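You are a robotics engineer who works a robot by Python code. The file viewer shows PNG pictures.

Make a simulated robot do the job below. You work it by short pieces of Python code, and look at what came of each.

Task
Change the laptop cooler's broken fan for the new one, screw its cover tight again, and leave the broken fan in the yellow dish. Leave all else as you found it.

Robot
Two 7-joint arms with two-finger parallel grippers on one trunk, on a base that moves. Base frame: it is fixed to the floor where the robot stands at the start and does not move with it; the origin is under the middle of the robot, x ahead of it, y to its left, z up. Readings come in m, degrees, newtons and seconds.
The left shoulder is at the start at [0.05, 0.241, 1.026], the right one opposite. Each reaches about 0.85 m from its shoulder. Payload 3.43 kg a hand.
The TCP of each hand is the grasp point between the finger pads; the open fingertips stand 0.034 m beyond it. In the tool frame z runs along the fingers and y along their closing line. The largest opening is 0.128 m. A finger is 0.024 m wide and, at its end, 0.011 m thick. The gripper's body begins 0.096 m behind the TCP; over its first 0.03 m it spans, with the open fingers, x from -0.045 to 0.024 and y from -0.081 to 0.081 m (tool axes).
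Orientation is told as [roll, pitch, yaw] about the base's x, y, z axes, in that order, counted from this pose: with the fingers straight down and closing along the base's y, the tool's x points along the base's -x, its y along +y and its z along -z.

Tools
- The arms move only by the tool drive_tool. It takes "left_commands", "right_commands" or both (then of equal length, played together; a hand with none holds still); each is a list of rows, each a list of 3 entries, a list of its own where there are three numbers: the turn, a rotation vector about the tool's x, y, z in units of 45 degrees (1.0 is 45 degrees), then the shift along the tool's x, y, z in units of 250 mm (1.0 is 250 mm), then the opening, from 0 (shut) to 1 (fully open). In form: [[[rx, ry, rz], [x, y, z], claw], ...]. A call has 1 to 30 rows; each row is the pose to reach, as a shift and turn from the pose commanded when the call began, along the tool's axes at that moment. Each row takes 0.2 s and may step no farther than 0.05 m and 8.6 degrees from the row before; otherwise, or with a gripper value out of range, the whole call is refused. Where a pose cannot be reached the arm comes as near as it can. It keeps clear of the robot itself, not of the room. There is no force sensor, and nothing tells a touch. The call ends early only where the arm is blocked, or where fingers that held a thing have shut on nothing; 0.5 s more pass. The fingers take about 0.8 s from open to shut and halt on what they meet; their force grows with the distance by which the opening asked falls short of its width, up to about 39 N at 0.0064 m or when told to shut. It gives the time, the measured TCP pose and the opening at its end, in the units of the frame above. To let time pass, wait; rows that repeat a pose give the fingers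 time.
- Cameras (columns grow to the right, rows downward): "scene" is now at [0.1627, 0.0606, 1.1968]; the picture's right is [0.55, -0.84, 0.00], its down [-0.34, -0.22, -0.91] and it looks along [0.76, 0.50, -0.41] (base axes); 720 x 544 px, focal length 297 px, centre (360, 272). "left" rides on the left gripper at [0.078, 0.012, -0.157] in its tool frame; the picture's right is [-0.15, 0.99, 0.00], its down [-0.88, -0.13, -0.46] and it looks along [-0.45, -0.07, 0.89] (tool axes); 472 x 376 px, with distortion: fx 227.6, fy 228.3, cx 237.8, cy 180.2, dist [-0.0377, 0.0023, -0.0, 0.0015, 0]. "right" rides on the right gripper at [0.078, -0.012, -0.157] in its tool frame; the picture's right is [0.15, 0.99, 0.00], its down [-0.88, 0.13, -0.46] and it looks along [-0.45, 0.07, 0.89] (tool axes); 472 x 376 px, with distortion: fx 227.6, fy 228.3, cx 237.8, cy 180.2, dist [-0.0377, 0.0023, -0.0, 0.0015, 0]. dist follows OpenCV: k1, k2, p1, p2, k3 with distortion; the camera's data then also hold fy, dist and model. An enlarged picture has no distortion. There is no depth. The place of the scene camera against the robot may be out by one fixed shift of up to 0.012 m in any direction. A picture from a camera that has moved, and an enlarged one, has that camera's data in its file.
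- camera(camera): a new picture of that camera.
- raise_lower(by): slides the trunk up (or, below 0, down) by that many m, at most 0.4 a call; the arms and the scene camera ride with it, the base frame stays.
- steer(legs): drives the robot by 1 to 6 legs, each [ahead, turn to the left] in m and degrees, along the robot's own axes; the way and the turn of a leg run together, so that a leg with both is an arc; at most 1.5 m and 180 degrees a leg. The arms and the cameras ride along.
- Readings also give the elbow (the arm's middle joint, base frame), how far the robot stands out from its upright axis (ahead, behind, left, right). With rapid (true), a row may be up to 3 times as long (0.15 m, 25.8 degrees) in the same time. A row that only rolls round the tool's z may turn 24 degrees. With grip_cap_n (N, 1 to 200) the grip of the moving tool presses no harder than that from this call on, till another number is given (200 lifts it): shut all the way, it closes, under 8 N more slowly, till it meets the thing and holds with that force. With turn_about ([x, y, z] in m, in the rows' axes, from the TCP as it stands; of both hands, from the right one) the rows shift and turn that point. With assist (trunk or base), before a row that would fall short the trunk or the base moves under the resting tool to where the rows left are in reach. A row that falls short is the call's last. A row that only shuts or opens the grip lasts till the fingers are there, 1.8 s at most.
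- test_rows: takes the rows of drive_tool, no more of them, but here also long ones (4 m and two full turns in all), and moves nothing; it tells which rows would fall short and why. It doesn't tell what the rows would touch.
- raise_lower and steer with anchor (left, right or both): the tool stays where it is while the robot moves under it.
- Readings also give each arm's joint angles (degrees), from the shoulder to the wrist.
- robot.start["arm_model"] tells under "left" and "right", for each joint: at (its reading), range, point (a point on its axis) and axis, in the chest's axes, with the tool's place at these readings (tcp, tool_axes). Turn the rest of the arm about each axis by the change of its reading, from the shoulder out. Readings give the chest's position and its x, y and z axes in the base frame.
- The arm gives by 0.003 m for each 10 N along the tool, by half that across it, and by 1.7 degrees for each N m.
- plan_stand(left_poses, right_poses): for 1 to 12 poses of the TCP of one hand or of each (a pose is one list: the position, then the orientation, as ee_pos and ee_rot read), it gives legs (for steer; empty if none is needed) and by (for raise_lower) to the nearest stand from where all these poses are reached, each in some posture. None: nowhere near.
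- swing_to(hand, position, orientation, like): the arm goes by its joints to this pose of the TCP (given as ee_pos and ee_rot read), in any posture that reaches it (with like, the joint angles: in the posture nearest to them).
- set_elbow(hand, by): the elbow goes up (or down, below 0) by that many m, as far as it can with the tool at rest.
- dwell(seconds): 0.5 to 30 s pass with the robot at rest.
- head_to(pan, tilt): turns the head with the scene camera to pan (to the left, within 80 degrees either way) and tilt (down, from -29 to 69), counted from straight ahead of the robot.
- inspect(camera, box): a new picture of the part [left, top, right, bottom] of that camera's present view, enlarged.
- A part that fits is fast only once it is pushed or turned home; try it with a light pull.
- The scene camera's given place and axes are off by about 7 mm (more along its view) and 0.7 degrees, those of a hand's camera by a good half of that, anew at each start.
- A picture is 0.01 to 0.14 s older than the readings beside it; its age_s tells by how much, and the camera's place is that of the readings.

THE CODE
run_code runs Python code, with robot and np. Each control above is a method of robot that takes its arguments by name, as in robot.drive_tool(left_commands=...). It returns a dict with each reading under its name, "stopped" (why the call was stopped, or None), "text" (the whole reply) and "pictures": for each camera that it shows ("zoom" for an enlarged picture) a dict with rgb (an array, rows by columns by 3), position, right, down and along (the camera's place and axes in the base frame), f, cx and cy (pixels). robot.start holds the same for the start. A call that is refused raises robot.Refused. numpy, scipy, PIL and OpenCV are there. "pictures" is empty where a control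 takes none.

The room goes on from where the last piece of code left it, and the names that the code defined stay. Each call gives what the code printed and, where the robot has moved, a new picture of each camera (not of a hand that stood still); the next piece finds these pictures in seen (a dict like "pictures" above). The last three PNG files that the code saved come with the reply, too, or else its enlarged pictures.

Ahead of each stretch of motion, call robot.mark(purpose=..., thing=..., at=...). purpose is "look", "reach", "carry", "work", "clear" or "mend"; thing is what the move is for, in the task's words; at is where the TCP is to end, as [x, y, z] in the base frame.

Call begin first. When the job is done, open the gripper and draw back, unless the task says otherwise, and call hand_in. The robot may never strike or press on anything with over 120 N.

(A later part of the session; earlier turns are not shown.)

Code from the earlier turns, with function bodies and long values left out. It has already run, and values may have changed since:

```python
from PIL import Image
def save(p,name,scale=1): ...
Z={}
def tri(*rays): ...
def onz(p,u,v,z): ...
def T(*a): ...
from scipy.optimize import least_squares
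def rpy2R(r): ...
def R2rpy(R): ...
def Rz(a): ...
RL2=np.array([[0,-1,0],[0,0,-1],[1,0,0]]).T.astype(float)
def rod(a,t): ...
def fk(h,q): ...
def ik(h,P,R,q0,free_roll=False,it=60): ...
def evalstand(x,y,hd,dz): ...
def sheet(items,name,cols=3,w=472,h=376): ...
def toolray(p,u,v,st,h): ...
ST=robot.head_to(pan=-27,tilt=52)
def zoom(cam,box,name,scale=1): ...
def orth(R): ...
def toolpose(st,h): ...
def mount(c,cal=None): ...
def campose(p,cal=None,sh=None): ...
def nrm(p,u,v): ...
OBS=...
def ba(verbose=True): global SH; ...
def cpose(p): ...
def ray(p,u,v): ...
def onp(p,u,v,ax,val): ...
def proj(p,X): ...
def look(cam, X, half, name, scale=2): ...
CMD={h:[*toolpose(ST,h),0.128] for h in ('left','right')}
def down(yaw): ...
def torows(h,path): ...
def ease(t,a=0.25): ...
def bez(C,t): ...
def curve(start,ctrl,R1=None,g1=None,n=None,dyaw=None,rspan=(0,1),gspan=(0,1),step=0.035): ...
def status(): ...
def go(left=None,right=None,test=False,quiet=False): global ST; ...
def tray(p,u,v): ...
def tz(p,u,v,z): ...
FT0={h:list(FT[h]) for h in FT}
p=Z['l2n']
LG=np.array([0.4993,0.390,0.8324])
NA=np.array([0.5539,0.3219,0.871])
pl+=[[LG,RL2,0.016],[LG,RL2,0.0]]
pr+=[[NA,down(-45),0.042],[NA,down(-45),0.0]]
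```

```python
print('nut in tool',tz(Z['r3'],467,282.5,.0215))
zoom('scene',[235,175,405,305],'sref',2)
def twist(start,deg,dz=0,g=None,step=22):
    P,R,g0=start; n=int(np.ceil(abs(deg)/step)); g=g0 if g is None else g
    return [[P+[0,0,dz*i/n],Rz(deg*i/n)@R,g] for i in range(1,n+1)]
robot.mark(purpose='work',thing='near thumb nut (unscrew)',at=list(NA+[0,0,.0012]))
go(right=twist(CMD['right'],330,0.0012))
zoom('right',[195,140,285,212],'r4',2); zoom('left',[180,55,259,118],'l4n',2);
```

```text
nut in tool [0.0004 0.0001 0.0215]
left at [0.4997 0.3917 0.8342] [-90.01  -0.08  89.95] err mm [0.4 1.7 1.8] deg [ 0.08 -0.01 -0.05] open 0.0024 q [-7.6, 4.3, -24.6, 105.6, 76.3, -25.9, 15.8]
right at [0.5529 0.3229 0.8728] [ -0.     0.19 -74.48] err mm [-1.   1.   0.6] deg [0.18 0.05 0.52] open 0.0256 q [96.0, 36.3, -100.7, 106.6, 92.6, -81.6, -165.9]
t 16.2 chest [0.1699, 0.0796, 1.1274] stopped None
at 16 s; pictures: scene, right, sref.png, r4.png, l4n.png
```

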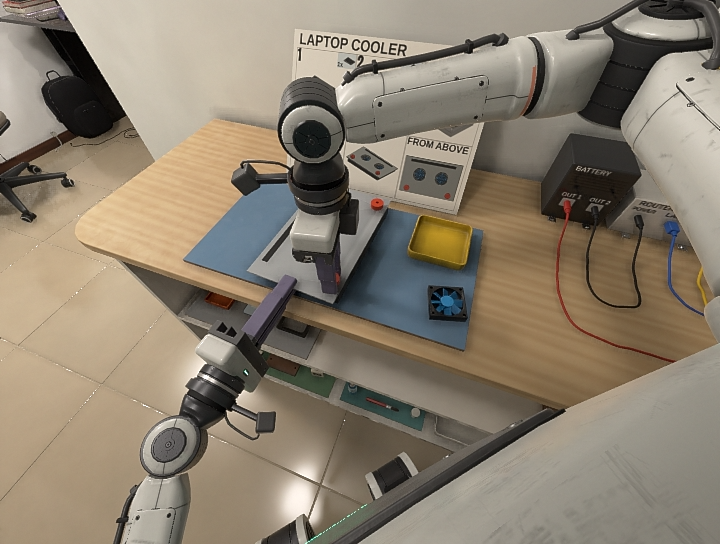

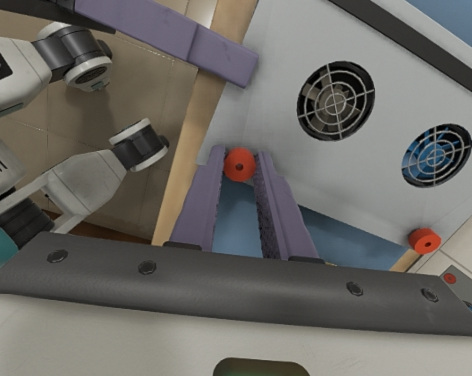

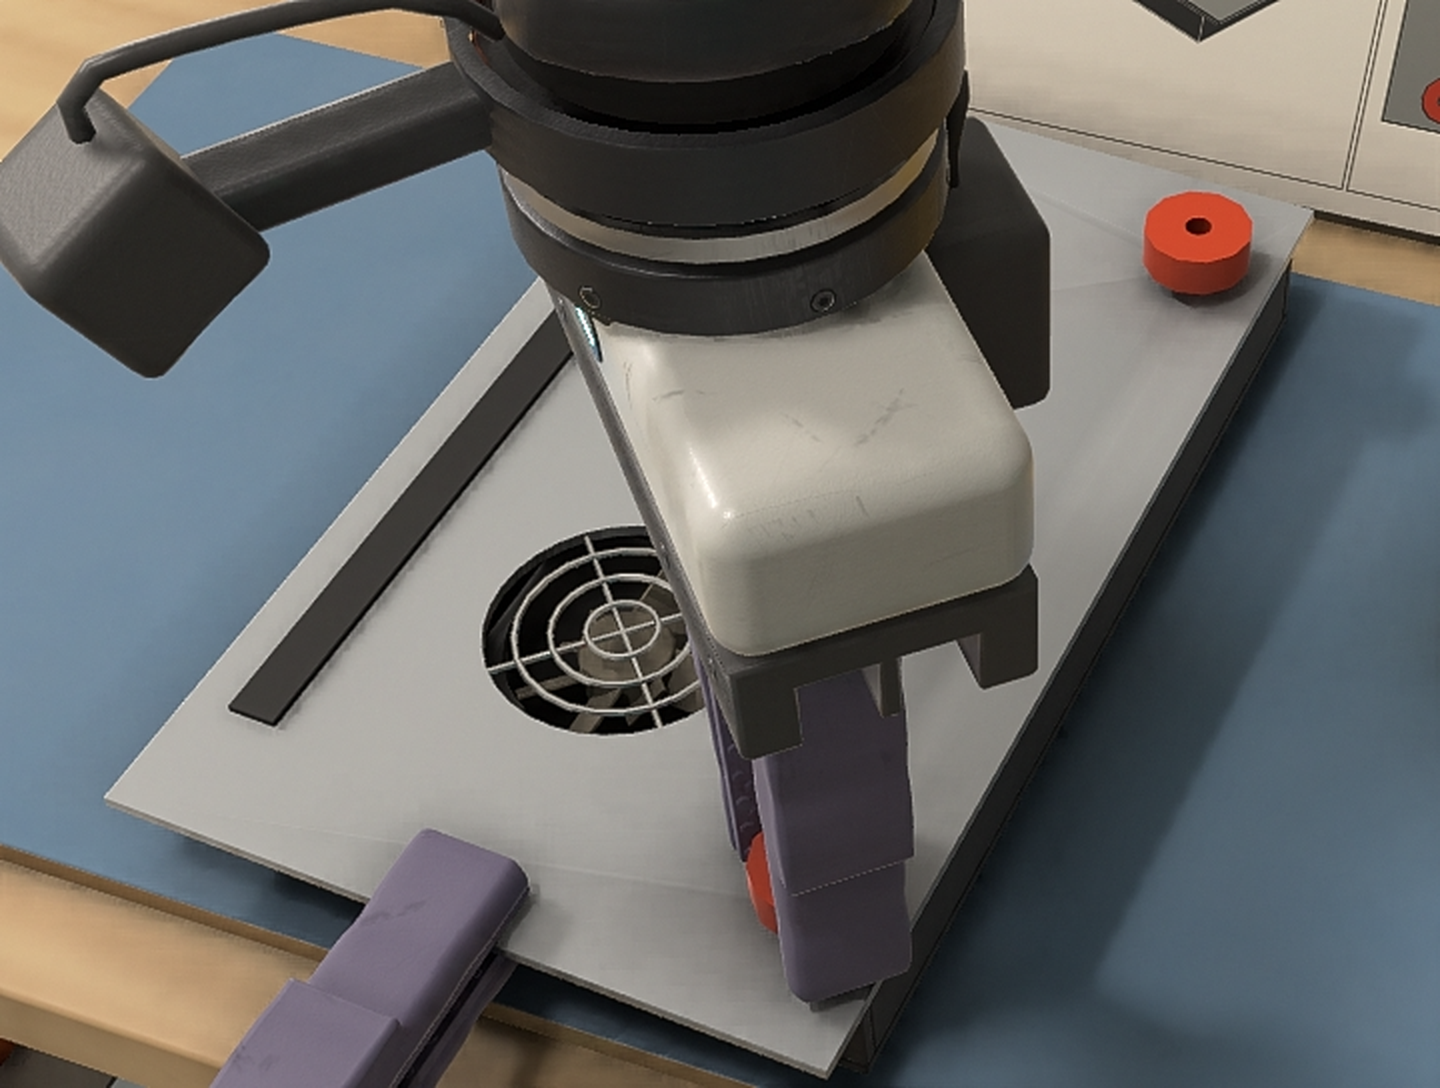

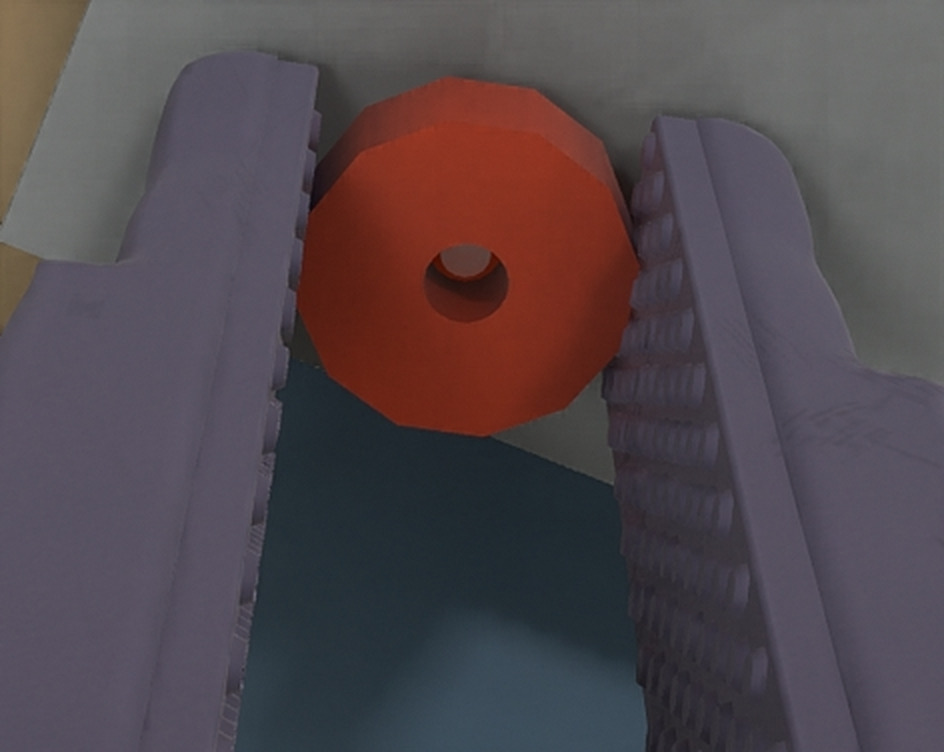

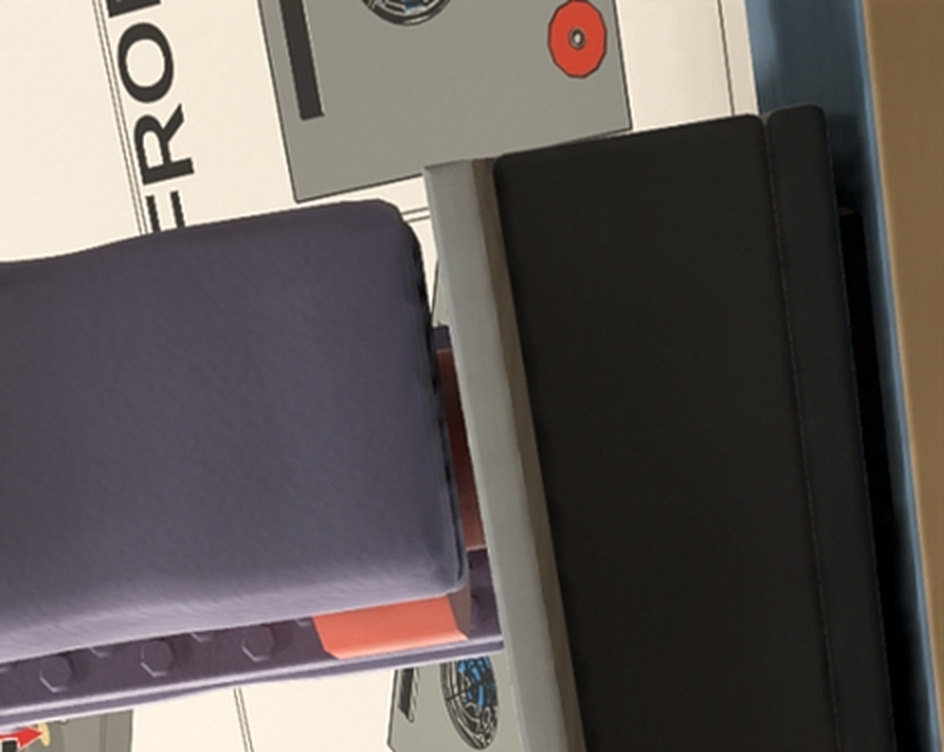

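```python
a=tz(Z['l3n'],478,639,.0535); b=tz(Z['l4n'],466,640,.0535); print(a,b,(b-a)*1000)
a=tz(Z['l3n'],350,657,.0535); b=tz(Z['l4n'],338,658,.0535); print((b-a)*1000)
A=Z['l3n']['rgb'][290:350,140:260]; B=Z['l4n']['rgb'][290:350,140:260]
Image.fromarray(np.vstack([A,B])).resize((1080,1080),Image.BICUBIC).save('a.png')
```

```text
[ 0.054  -0.0065  0.0535] [ 0.0541 -0.0074  0.0535] [ 0.0611 -0.9252  0.    ]
[ 0.0613 -0.9292  0.    ]
at 16 s; pictures: a.png
```

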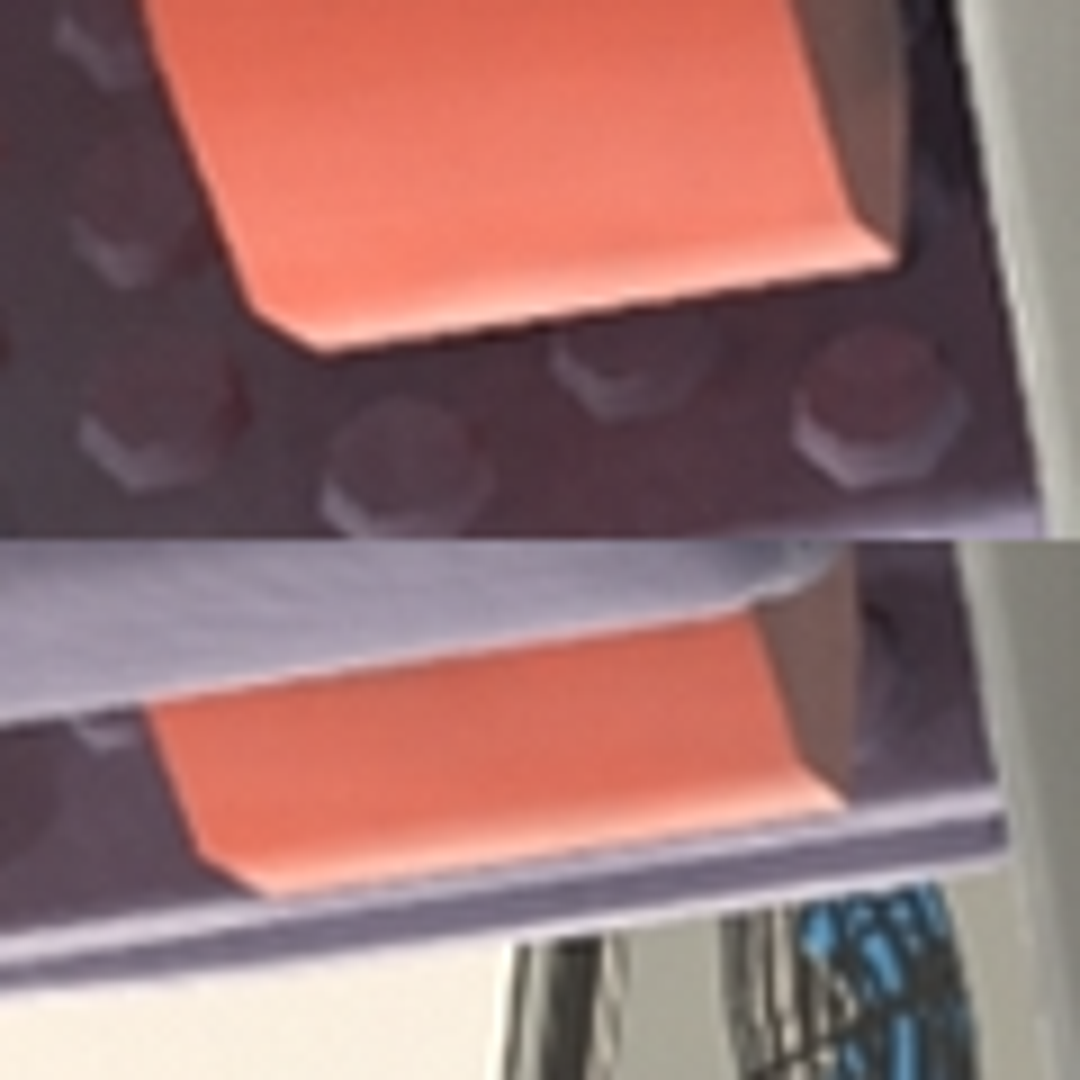

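```python
def stroke(P,deg,dz,gopen=0.036):
    P0,R,_=CMD['right']
    path=[[P0,R,gopen]]
    path+=twist(path[-1],-deg,P[2]-P0[2],step=23.7)
    path+=[[path[-1][0],path[-1][1],0.0]]
    path+=twist(path[-1],deg,dz,step=23.7)
    return path
robot.mark(purpose='work',thing='near thumb nut (unscrew)',at=list(NA+[0,0,.0026]))
go(right=stroke(NA+[0,0,.0009],330,.0017))
zoom('right',[195,140,285,212],'r5',2); zoom('left',[180,55,259,118],'l5n',2);
```

```text
left at [0.4996 0.3913 0.8337] [-89.97  -0.03  89.95] err mm [0.3 1.3 1.3] deg [ 0.03  0.03 -0.05] open 0.0024 q [-7.6, 4.3, -24.6, 106.0, 75.5, -26.0, 16.8]
right at [0.5531 0.3228 0.873 ] [ -0.12   0.13 -74.99] err mm [-0.8  0.9 -0.6] deg [0.09 0.15 0.01] open 0.0246 q [96.6, 36.2, -100.9, 106.4, 93.3, -81.7, -165.6]
t 23.6 chest [0.1699, 0.079, 1.1245] stopped None
at 24 s; pictures: scene, r5.png, l5n.png
```

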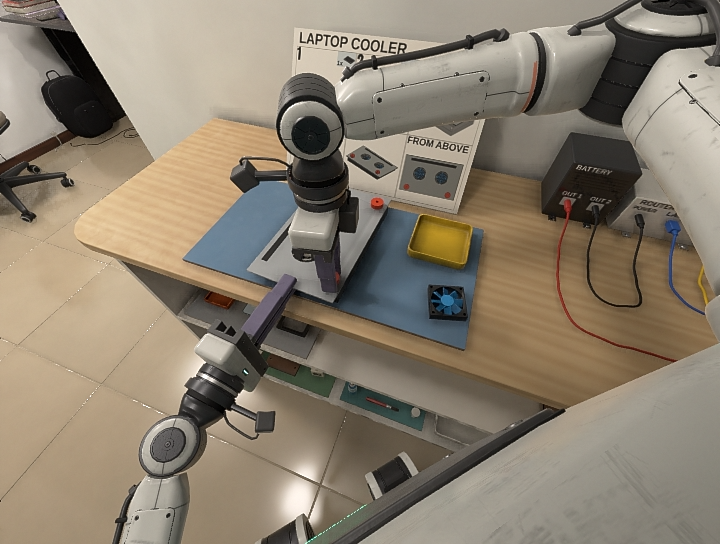

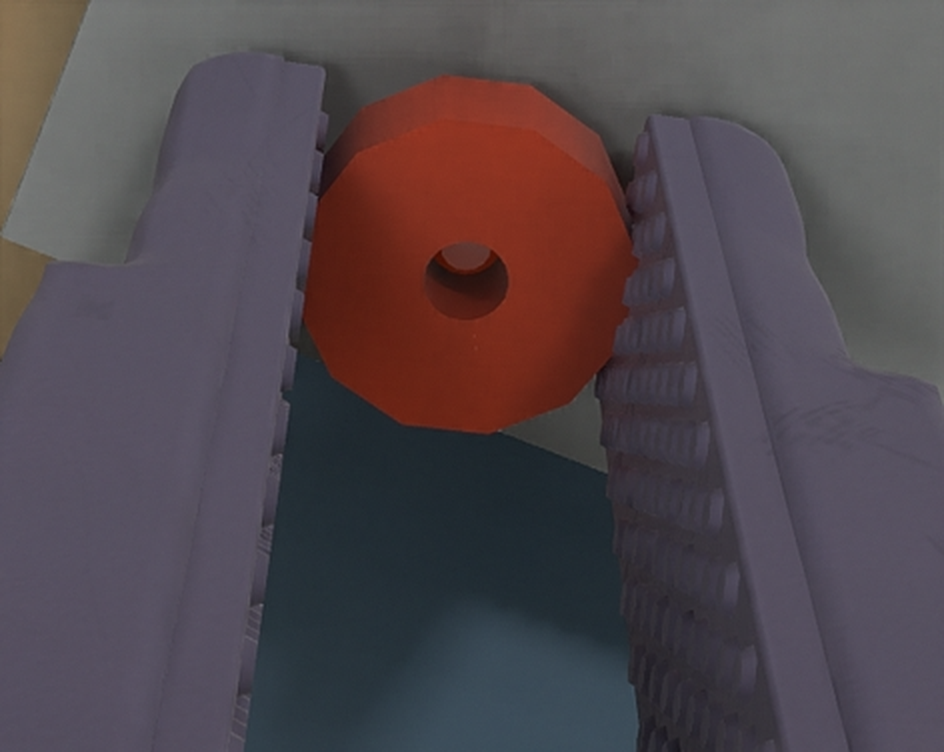

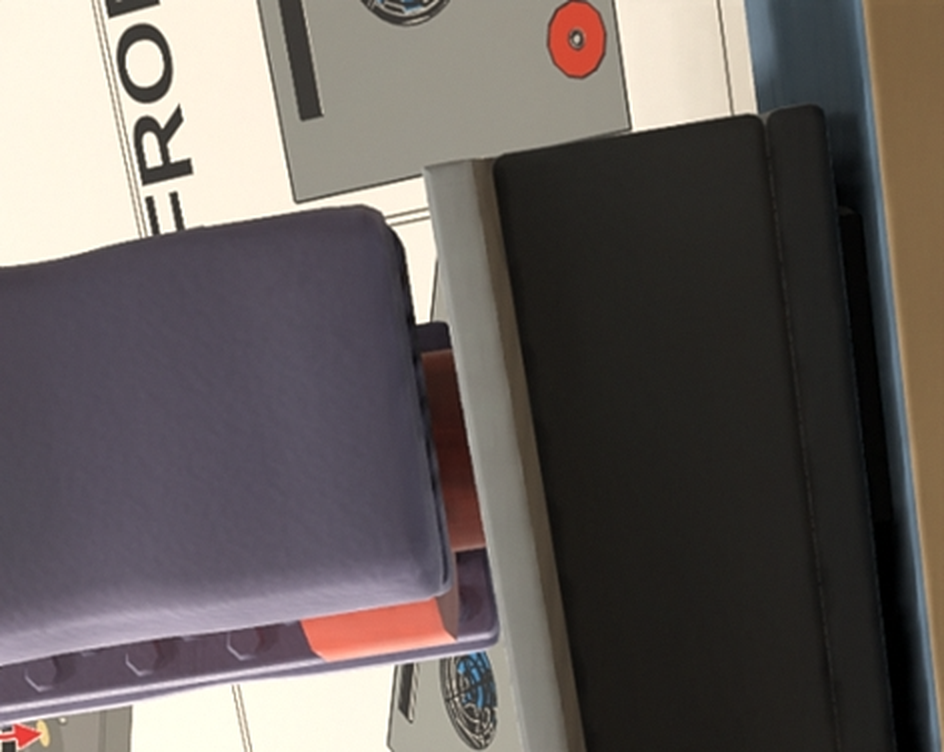

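```python
def twist(start,deg,dz=0,g=None,step=23.7):
    P,R,g0=start; g=g0 if g is None else g
    n=max(2,int(np.ceil(abs(deg)/step+1.0)))
    w=np.ones(n); w[0]=0.6; w[-1]=0.4; c=np.cumsum(w)/w.sum()
    return [[P+[0,0,dz*e],Rz(deg*e)@R,g] for e in c]
def stroke(P,deg,dz,back=None,gopen=0.036):
    P0,R,_=CMD['right']; back=-deg if back is None else back
    path=[[P0,R,gopen]]
    path+=twist(path[-1],back,P[2]-P0[2])
    n=len(path)
    for i,q in enumerate(path): q[0]=q[0]+np.r_[(P-P0)[:2],0]*i/(n-1)
    if go(right=path,quiet=True): return
    path=[[path[-1][0],path[-1][1],0.0]]
    path+=twist(path[-1],deg,dz)
    go(right=path)
robot.mark(purpose='work',thing='near thumb nut (unscrew)',at=list(NA+[0,0,.0038]))
stroke(NA+[0,0,.0018],330,.002)
zoom('right',[195,140,285,212],'r6',2); zoom('left',[180,55,259,118],'l6n',2);
```

```text
left at [0.5004 0.3907 0.8331] [-90.    -0.08  89.81] err mm [1.1 0.7 0.7] deg [ 0.08  0.   -0.19] open 0.0024 q [-7.4, 4.5, -24.8, 105.4, 76.7, -25.8, 15.7]
right at [0.555  0.3219 0.8745] [ -0.06  -0.29 -75.2 ] err mm [ 1.1  0.  -0.3] deg [-0.29 -0.01 -0.2 ] open 0.0248 q [96.1, 36.2, -100.6, 106.3, 92.9, -82.2, -165.4]
t 32.5 chest [0.1709, 0.0793, 1.1271] stopped None
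at 33 s; pictures: scene, r6.png, l6n.png
```

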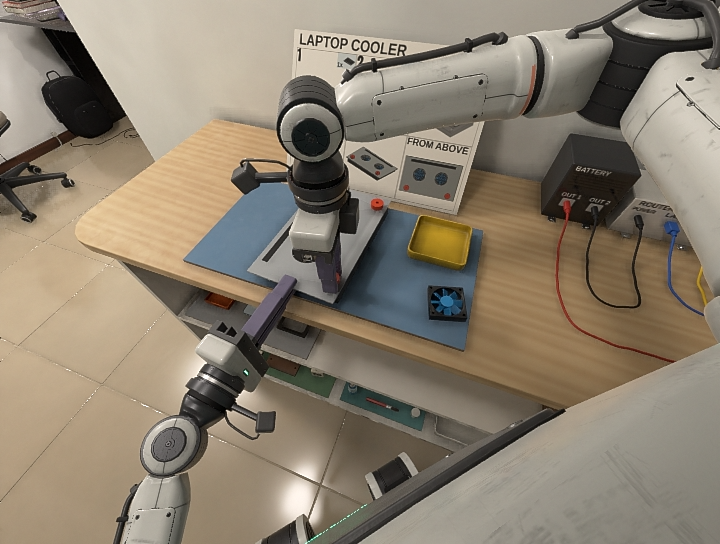

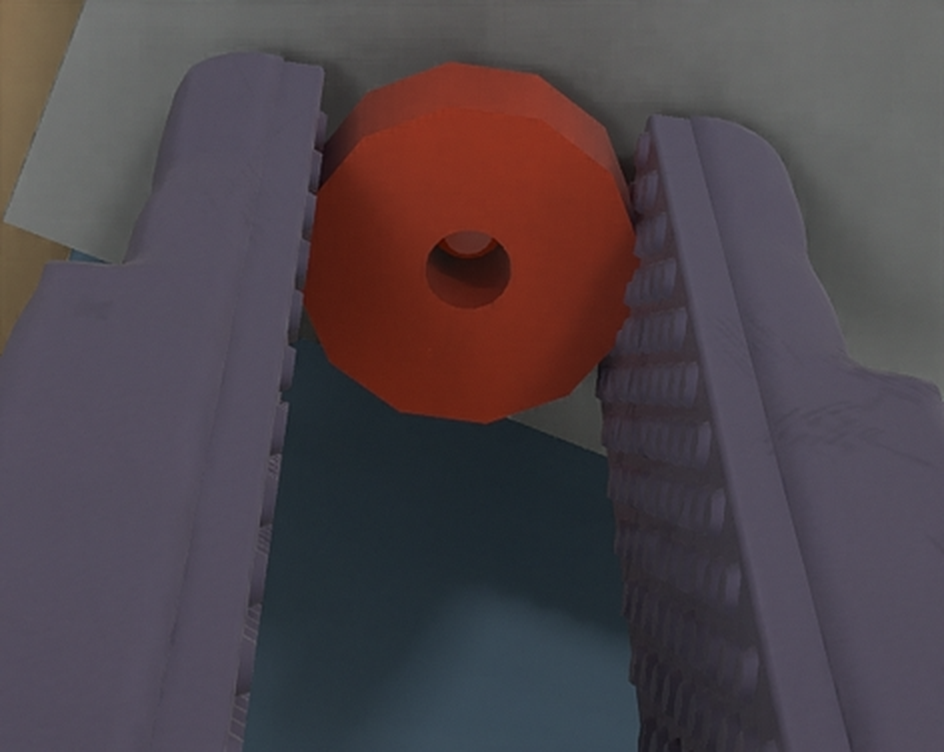

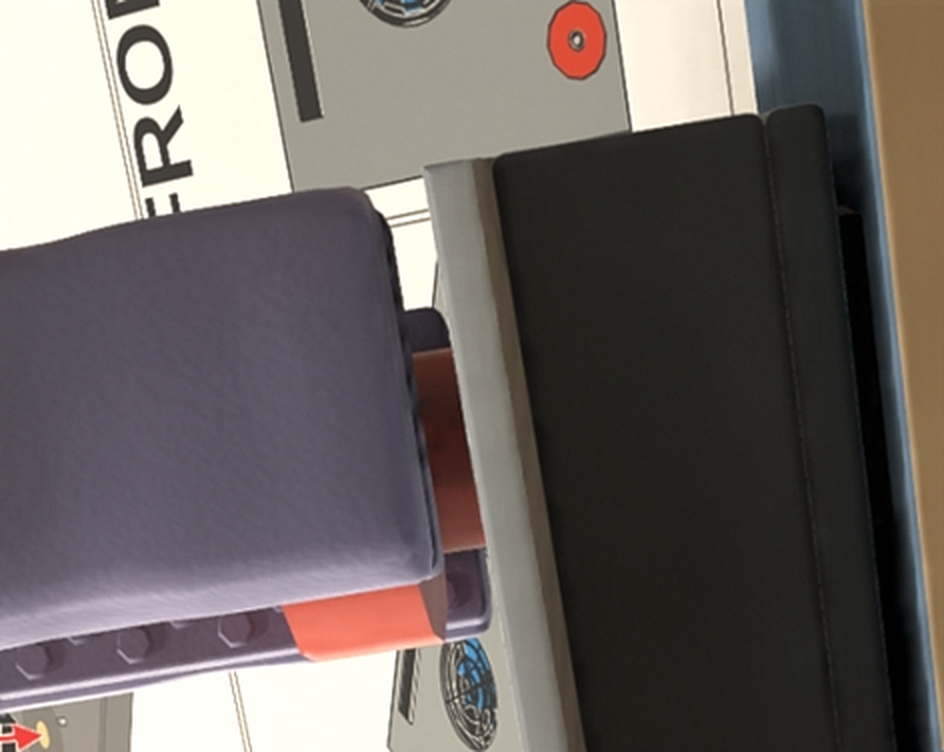

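```python
def redmask(rgb):
    a=rgb.astype(float); return (a[...,0]>1.45*a[...,1])&(a[...,0]>1.45*a[...,2])&(a[...,0]>60)
def nutAh(p):
    m=redmask(p['rgb']); ys=[]
    for v in range(312,322):
        c=np.where(m[v])[0]
        if len(c)>10: ys.append(tz(p,(c[0]+.5)*2-.5,(v+.5)*2-.5,.0535)[1])
    return -np.mean(ys)*1000
H=[nutAh(Z[n]) for n in ('l3n','l4n','l5n','l6n')]; print(np.array(H)-H[0])
kA=3
for i in range(2):
    rise=(H[-1]-H[0])/1000
    robot.mark(purpose='work',thing='near thumb nut (unscrew)',at=list(NA+[0,0,rise+.002]))
    stroke(NA+[0,0,rise],330,.002); kA+=1
    zoom('right',[195,140,285,212],'r7',2); H.append(nutAh(zoom('left',[180,55,259,118],'l7n',2))); print(kA,np.array(H)-H[0])
    if ST['stopped'] or abs(H[-1]-H[-2]-0.92)>0.25: break
```

```text
[0.     0.7283 1.76   2.731 ]
left at [0.5006 0.3908 0.8333] [-90.07  -0.04  89.84] err mm [1.3 0.8 0.9] deg [ 0.04 -0.07 -0.16] open 0.0024 q [-7.5, 4.5, -24.8, 105.8, 76.1, -25.8, 16.4]
right at [0.5551 0.3221 0.8752] [  0.06  -0.19 -74.9 ] err mm [ 1.2  0.2 -0.5] deg [-0.17 -0.11  0.1 ] open 0.0257 q [96.6, 36.2, -100.8, 106.5, 93.2, -82.1, -165.5]
t 41.2 chest [0.1717, 0.0798, 1.1256] stopped None
4 [0.     0.7283 1.76   2.731  3.7019]
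left at [0.5004 0.3911 0.8332] [-90.09  -0.02  89.86] err mm [1.1 1.1 0.8] deg [ 0.02 -0.09 -0.14] open 0.0024 q [-7.4, 4.6, -24.9, 105.5, 76.7, -25.6, 15.9]
right at [0.5545 0.322  0.877 ] [  0.13   0.05 -74.66] err mm [0.6 0.1 0.3] deg [ 0.08 -0.11  0.34] open 0.0245 q [96.5, 36.4, -100.5, 106.7, 93.0, -82.2, -165.7]
t 49.1 chest [0.171, 0.0799, 1.1265] stopped None
5 [0.     0.7283 1.76   2.731  3.7019 6.7207]
at 49 s; pictures: scene, right, r7.png, l7n.png
```

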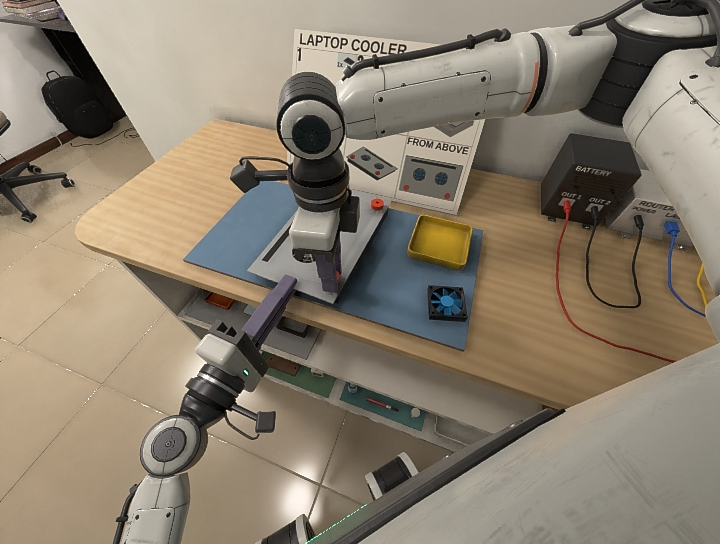

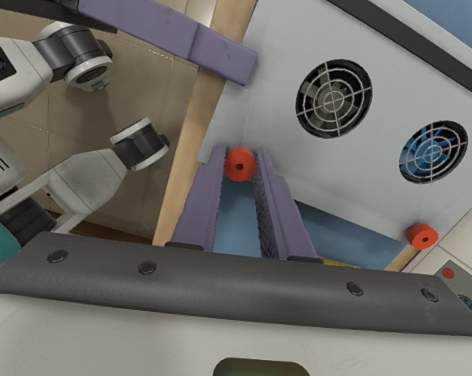

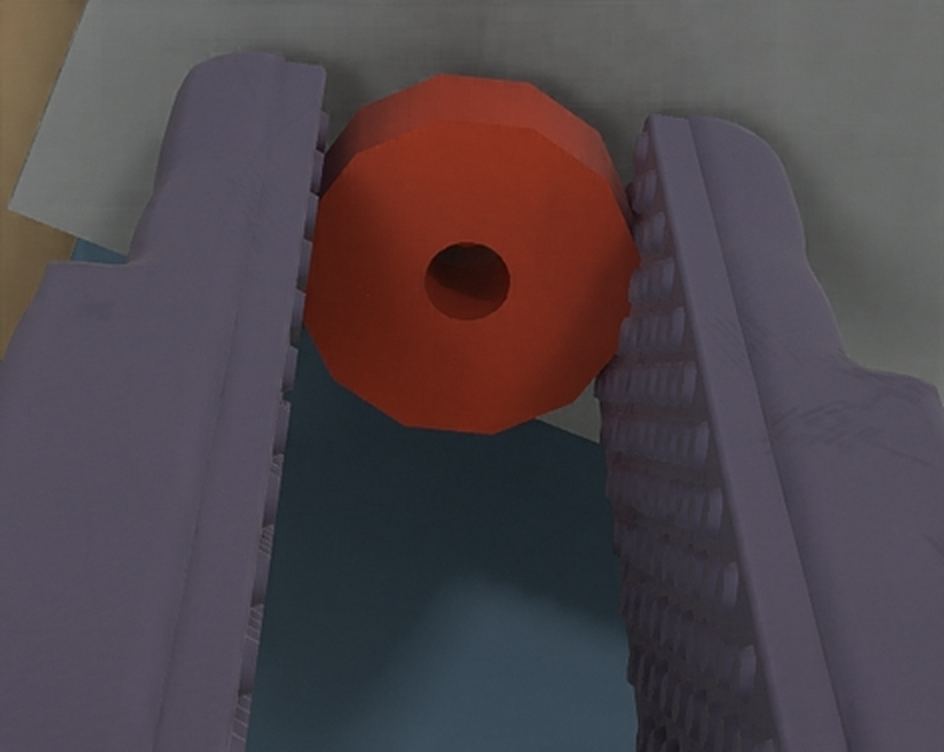

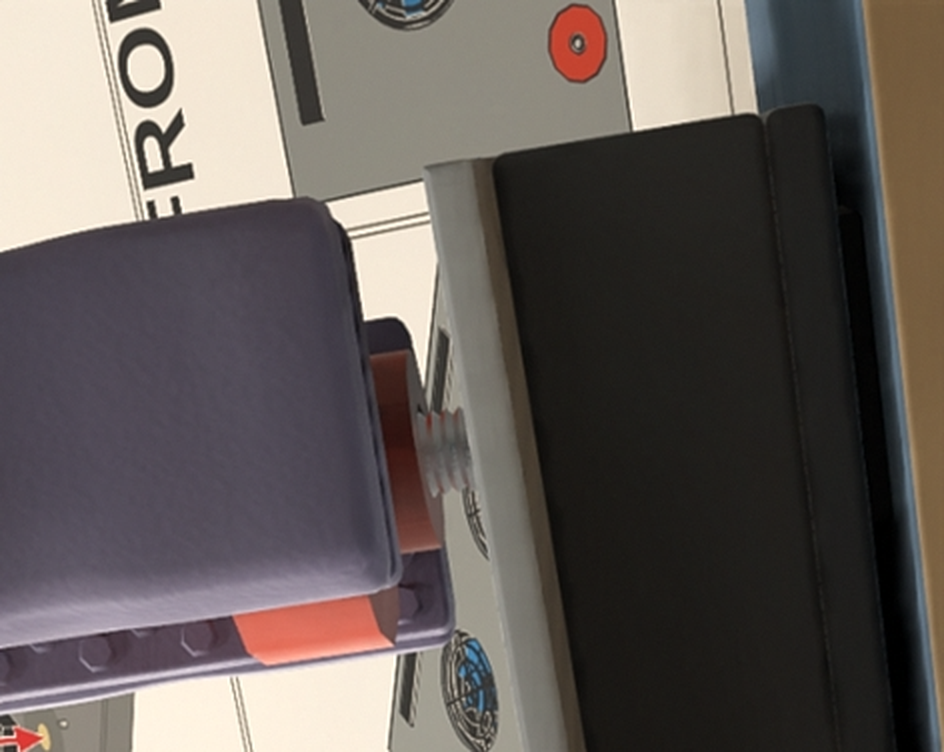

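```python
PA=np.array([0.575,0.245,0.8428]); PB=np.array([0.640,0.250,0.8428])
P=CMD['right'][0]
path=curve(CMD['right'],[P+[0,0,0.012]],n=3)
path+=curve(path[-1],[P+[0,0,0.035],PA+[0,0,0.075],PA+[0,0,0.006]],dyaw=-150,n=10,rspan=(0,.95))
path+=curve(path[-1],[PA],n=2)
robot.mark(purpose='carry',thing='near thumb nut',at=list(PA))
go(right=path)
look('scene',PA-[0,0,.025],40,'a',1.3);
```

```text
Traceback (most recent call last):
  File "code27", line 8, in <module>
    go(right=path)
    ~~^^^^^^^^^^^^
  File "code15", line 46, in go
    ST=robot.drive_tool(**kw)
Refused: row 5 steps farther than a row can; nothing moved
at 49 s; pictures: scene
```

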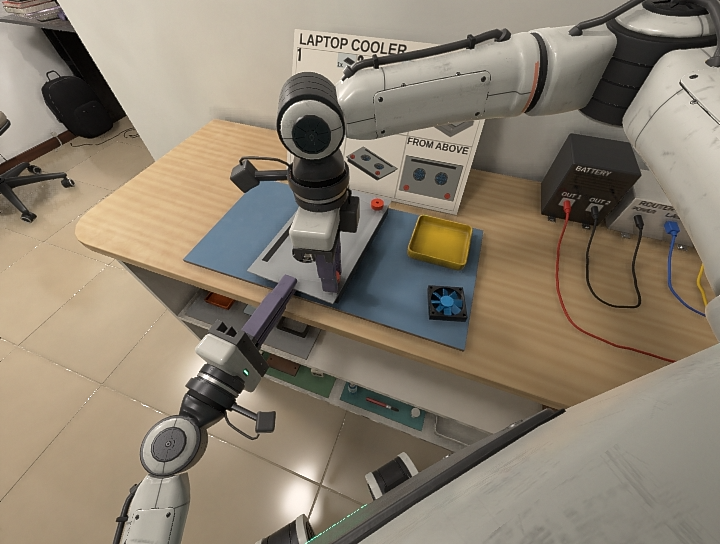

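```python
def spin(path,start,deg,i0=0,i1=None):
    i1=len(path) if i1 is None else i1
    for i,q in enumerate(path): q[1]=Rz(deg*np.clip((i+1-i0)/(i1-i0),0,1))@start[1]
    return path
P=CMD['right'][0]
path=curve(CMD['right'],[P+[0,0,0.010]],n=2)
path+=curve(path[-1],[P+[0,0,0.035],PA+[0,0,0.075],PA+[0,0,0.004]],n=13)
path+=curve(path[-1],[PA],n=2)
spin(path,CMD['right'],-120,1,15)
robot.mark(purpose='carry',thing='near thumb nut',at=list(PA))
go(right=path)
look('scene',PA-[0,0,.025],40,'a',1.3); look('left',PA-[0,0,.025],40,'b',2); zoom('left',[180,55,259,118],'l8n',2);
```

```text
left at [0.5005 0.3898 0.8336] [-90.03  -0.01  89.8 ] err mm [ 1.2 -0.2  1.2] deg [ 0.01 -0.03 -0.2 ] open 0.0024 q [-7.4, 4.5, -24.9, 105.8, 75.9, -25.8, 16.7]
right at [0.5757 0.2453 0.844 ] [  0.02  -0.09 165.1 ] err mm [0.7 0.3 1.2] deg [0.   0.09 0.1 ] open 0.0245 q [96.2, 50.5, -106.2, 119.1, 88.0, -78.1, -46.9]
t 52.7 chest [0.1709, 0.0787, 1.1256] stopped None
at 53 s; pictures: scene, right, a.png, b.png, l8n.png
```

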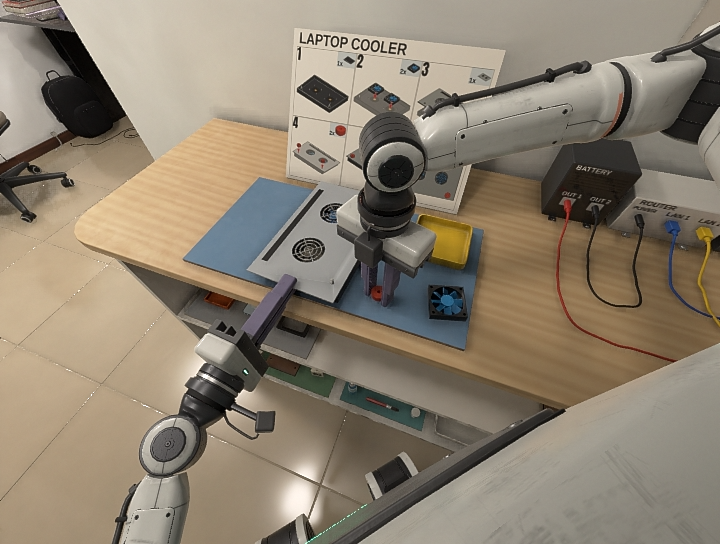

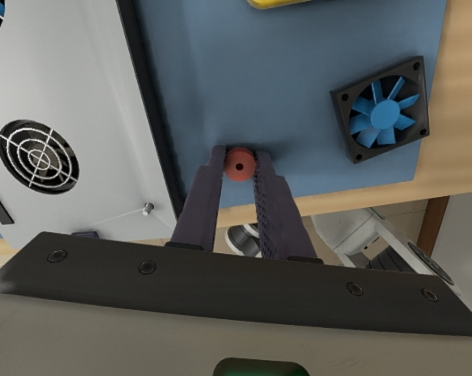

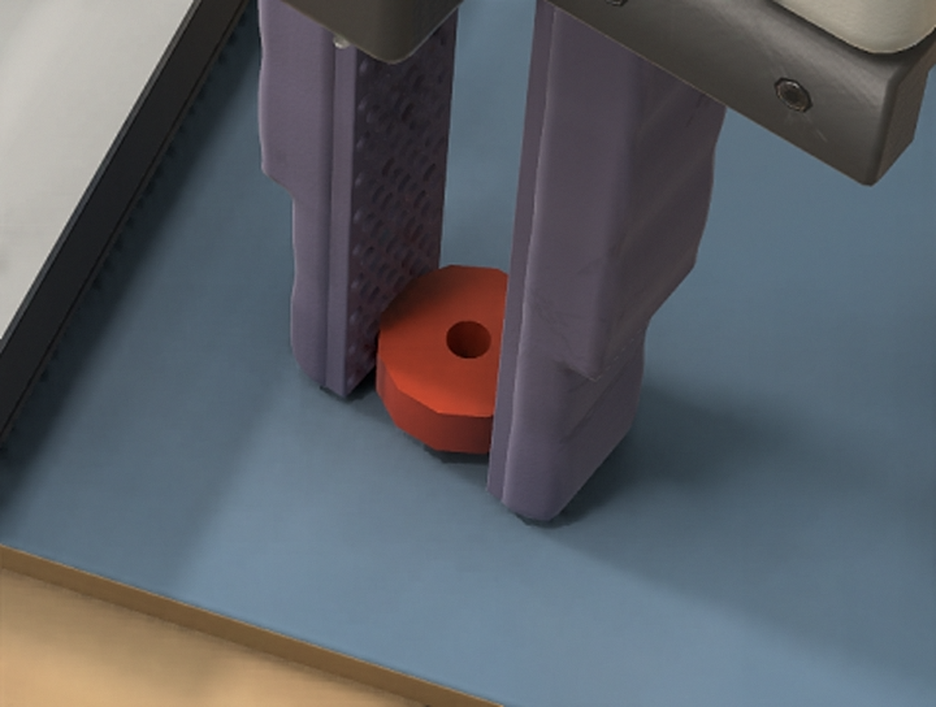

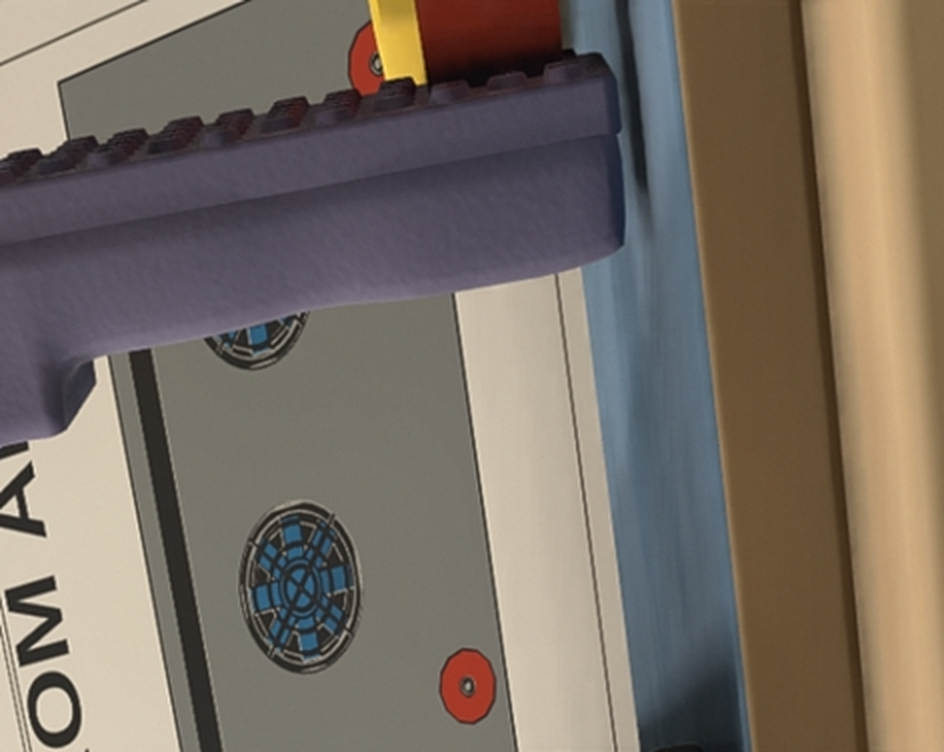

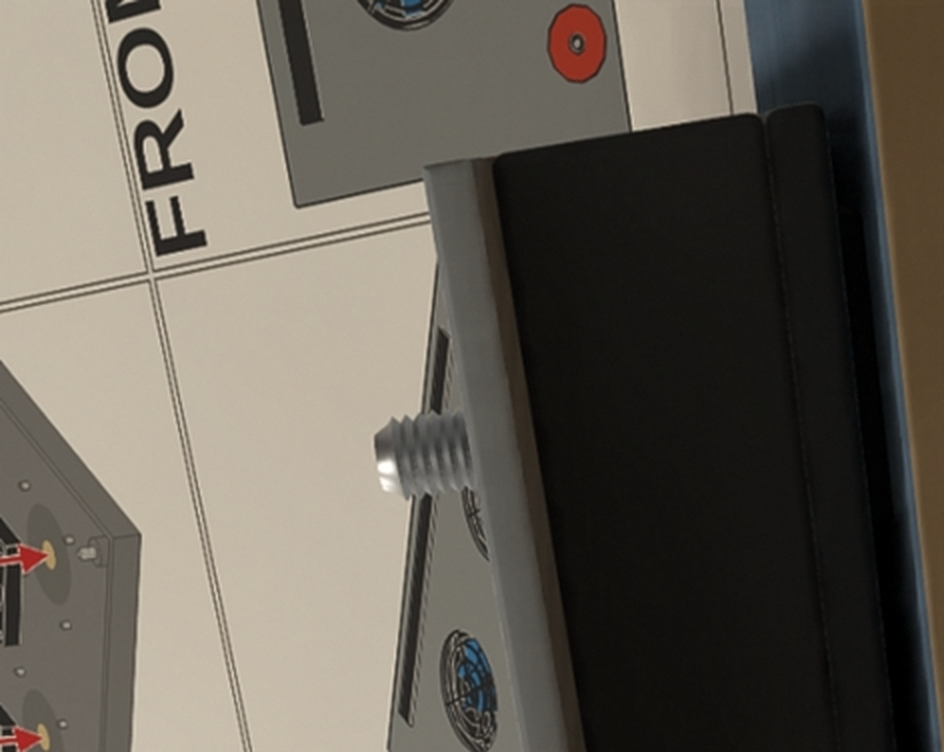

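```python
zoom('right',[305,48,455,168],'r8fan',2.5); zoom('right',[110,178,189,241],'r8stud',2)
print('stud top',onp(Z['l8n'],380,462,0,.5535))
NB=np.array([0.7632,0.3218,0.871])
C=np.array(ST['chest position']);Rc=np.array(ST['chest axes']).T
print(ik('right',Rc.T@(NB-C),Rc.T@down(0),ST['right_joint angles'][:6]+[80],True)[0])
robot.mark(purpose='clear',thing='near thumb nut',at=list(PA+[0,0,0.018]))
go(right=[[PA,CMD['right'][1],0.040]],quiet=True)
path=curve(CMD['right'],[PA+[0,0,0.018]],n=2)
path+=curve(path[-1],[PA+[0,0,0.08],[0.70,0.29,0.94],NB+[0,0,0.05],NB+[0,0,0.022]],n=27)
spin(path,CMD['right'],-240,1,29)
robot.mark(purpose='reach',thing='far thumb nut',at=list(NB))
go(right=path)
zoom('right',[195,125,285,197],'r9',2);
```

```text
stud top [0.5535 0.322  0.845 ]
[ 88.0579  40.9428 -90.2566  70.8032  89.1243 -88.0852  79.847 ]
left at [0.4996 0.3895 0.8331] [-90.02  -0.04  89.83] err mm [ 0.3 -0.5  0.7] deg [ 0.04 -0.02 -0.17] open 0.0024 q [-7.4, 4.6, -24.9, 105.7, 76.2, -25.7, 16.4]
right at [0.7621 0.3205 0.8938] [  0.33  -0.2  -74.94] err mm [-1.1 -1.3  0.8] deg [-0.11 -0.37  0.06] open 0.0394 q [102.1, 39.5, -110.5, 71.3, 102.7, -81.2, 154.1]
t 59.7 chest [0.1698, 0.0777, 1.1255] stopped None
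at 60 s; pictures: scene, right, r8fan.png, r8stud.png, r9.png
```

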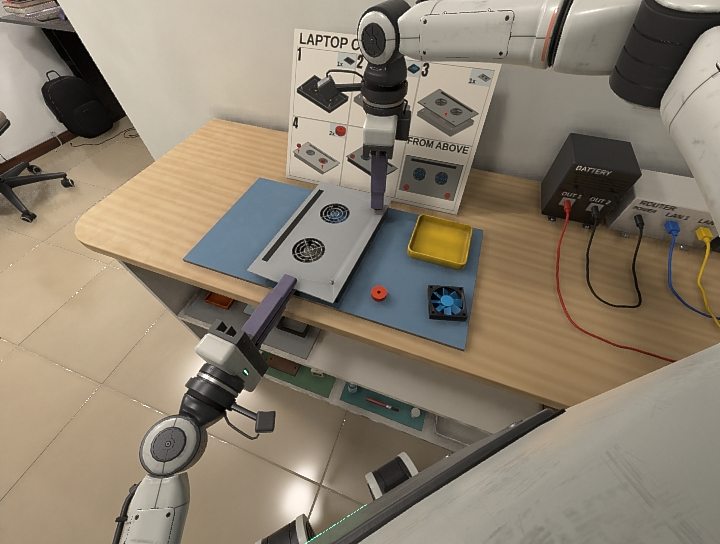

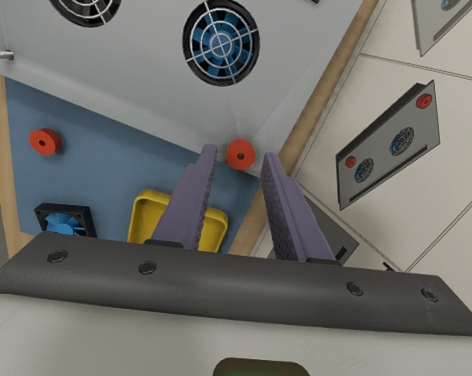

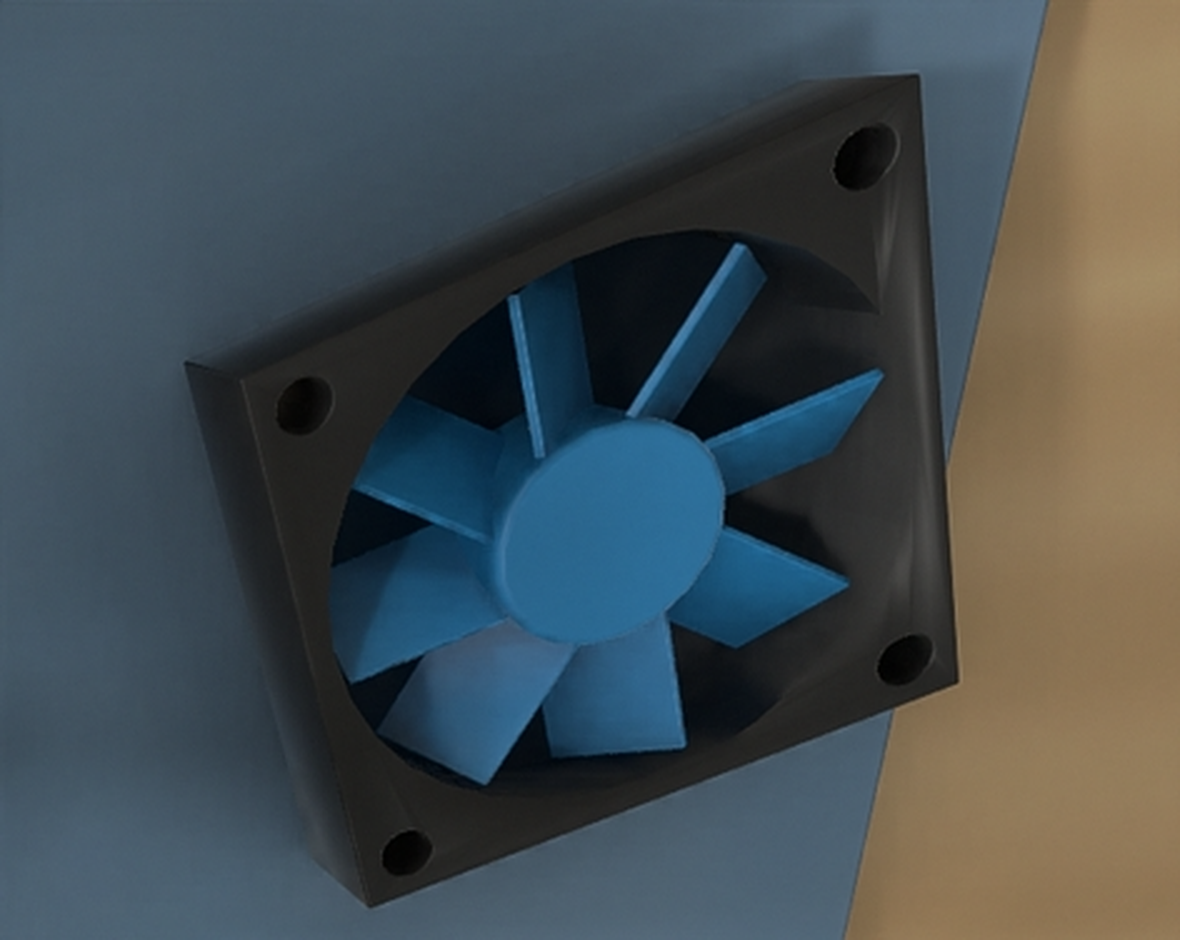

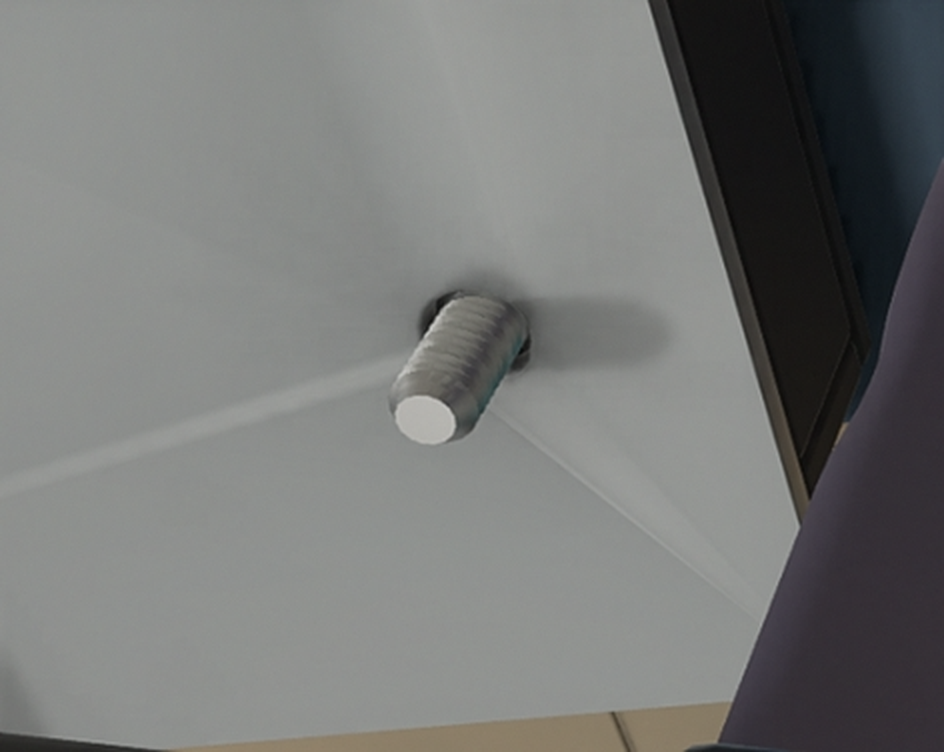

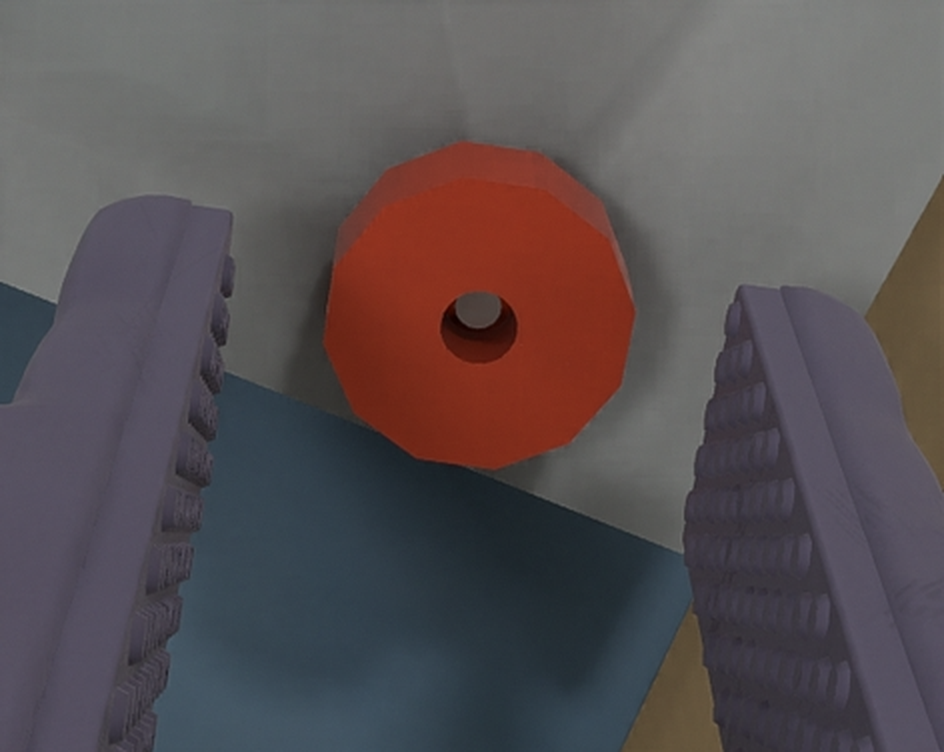

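```python
import cv2
from scipy.spatial import ConvexHull
def tproj(p,X):
    t,Rm=mount(p['cam']); c=(np.array(X)-t)@Rm
    return np.stack([p['cx']+p['f']*c[...,0]/c[...,2],p['cy']+p['f']*c[...,1]/c[...,2]],-1)
def fitnut(p,z0,Rn=0.01346,Hn=0.010):
    big=cv2.resize(p['rgb'],None,fx=4,fy=4,interpolation=cv2.INTER_CUBIC).astype(float)
    red=big[...,0]-0.5*(big[...,1]+big[...,2]); m=(red>0.3*np.percentile(red[red>25],50)).astype(np.uint8)
    cs,_=cv2.findContours(m,cv2.RETR_EXTERNAL,cv2.CHAIN_APPROX_NONE); c=(max(cs,key=cv2.contourArea)[::4,0,:]+.5)/4-.5
    def res(x):
        a=np.radians(x[3]*1000+30*np.arange(12)); V=np.c_[x[0]+Rn*np.cos(a),x[1]+Rn*np.sin(a),np.full(12,x[2])]
        E=ConvexHull(tproj(p,np.r_[V,V+[0,0,Hn]])).equations
        return (c@E[:,:2].T+E[:,2]).max(1)
    s=p.get('scale',1); g=tz(p,*((c.mean(0)+.5)*s-.5),z0+.005)
    best=min((least_squares(res,[g[0],g[1],z0,ph/1000],loss='cauchy',f_scale=0.4,x_scale=1e-3) for ph in (5,15,25)),key=lambda s:s.cost)
    return best.x[:3],(best.x[3]*1000)%30,np.median(np.abs(best.fun))
for n,z in [('r2',.05),('r3',.021),('r4',.021),('r5',.021),('r6',.021),('r7',.021),('r9',.044)]: print(n,fitnut(Z[n],z))
print(tz(Z['r9'],479,326,.0441))
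```

```text
r2 (array([-0.0004, -0.0001,  0.0484]), np.float64(15.231728816449998), np.float64(0.19438331995667113))
r3 (array([ 0.0009, -0.0001,  0.0201]), np.float64(15.243841163810679), np.float64(0.2578766051682706))
r4 (array([ 0.0009, -0.0001,  0.0203]), np.float64(15.391922877820372), np.float64(0.2824691776381769))
r5 (array([ 0.0011, -0.0001,  0.0203]), np.float64(13.789331321916398), np.float64(0.2550009768117718))
r6 (array([ 0.0022, -0.0001,  0.0201]), np.float64(15.342626025898802), np.float64(0.2022837792678729))
r7 (array([ 0.0015, -0.0001,  0.0194]), np.float64(12.866284277380535), np.float64(0.2894551920925892))
r9 (array([0.0019, 0.0009, 0.0418]), np.float64(15.332095334944446), np.float64(0.14730910660819063))
[0.0012 0.0011 0.0441]
at 60 s; pictures: none, as the robot has not moved
```

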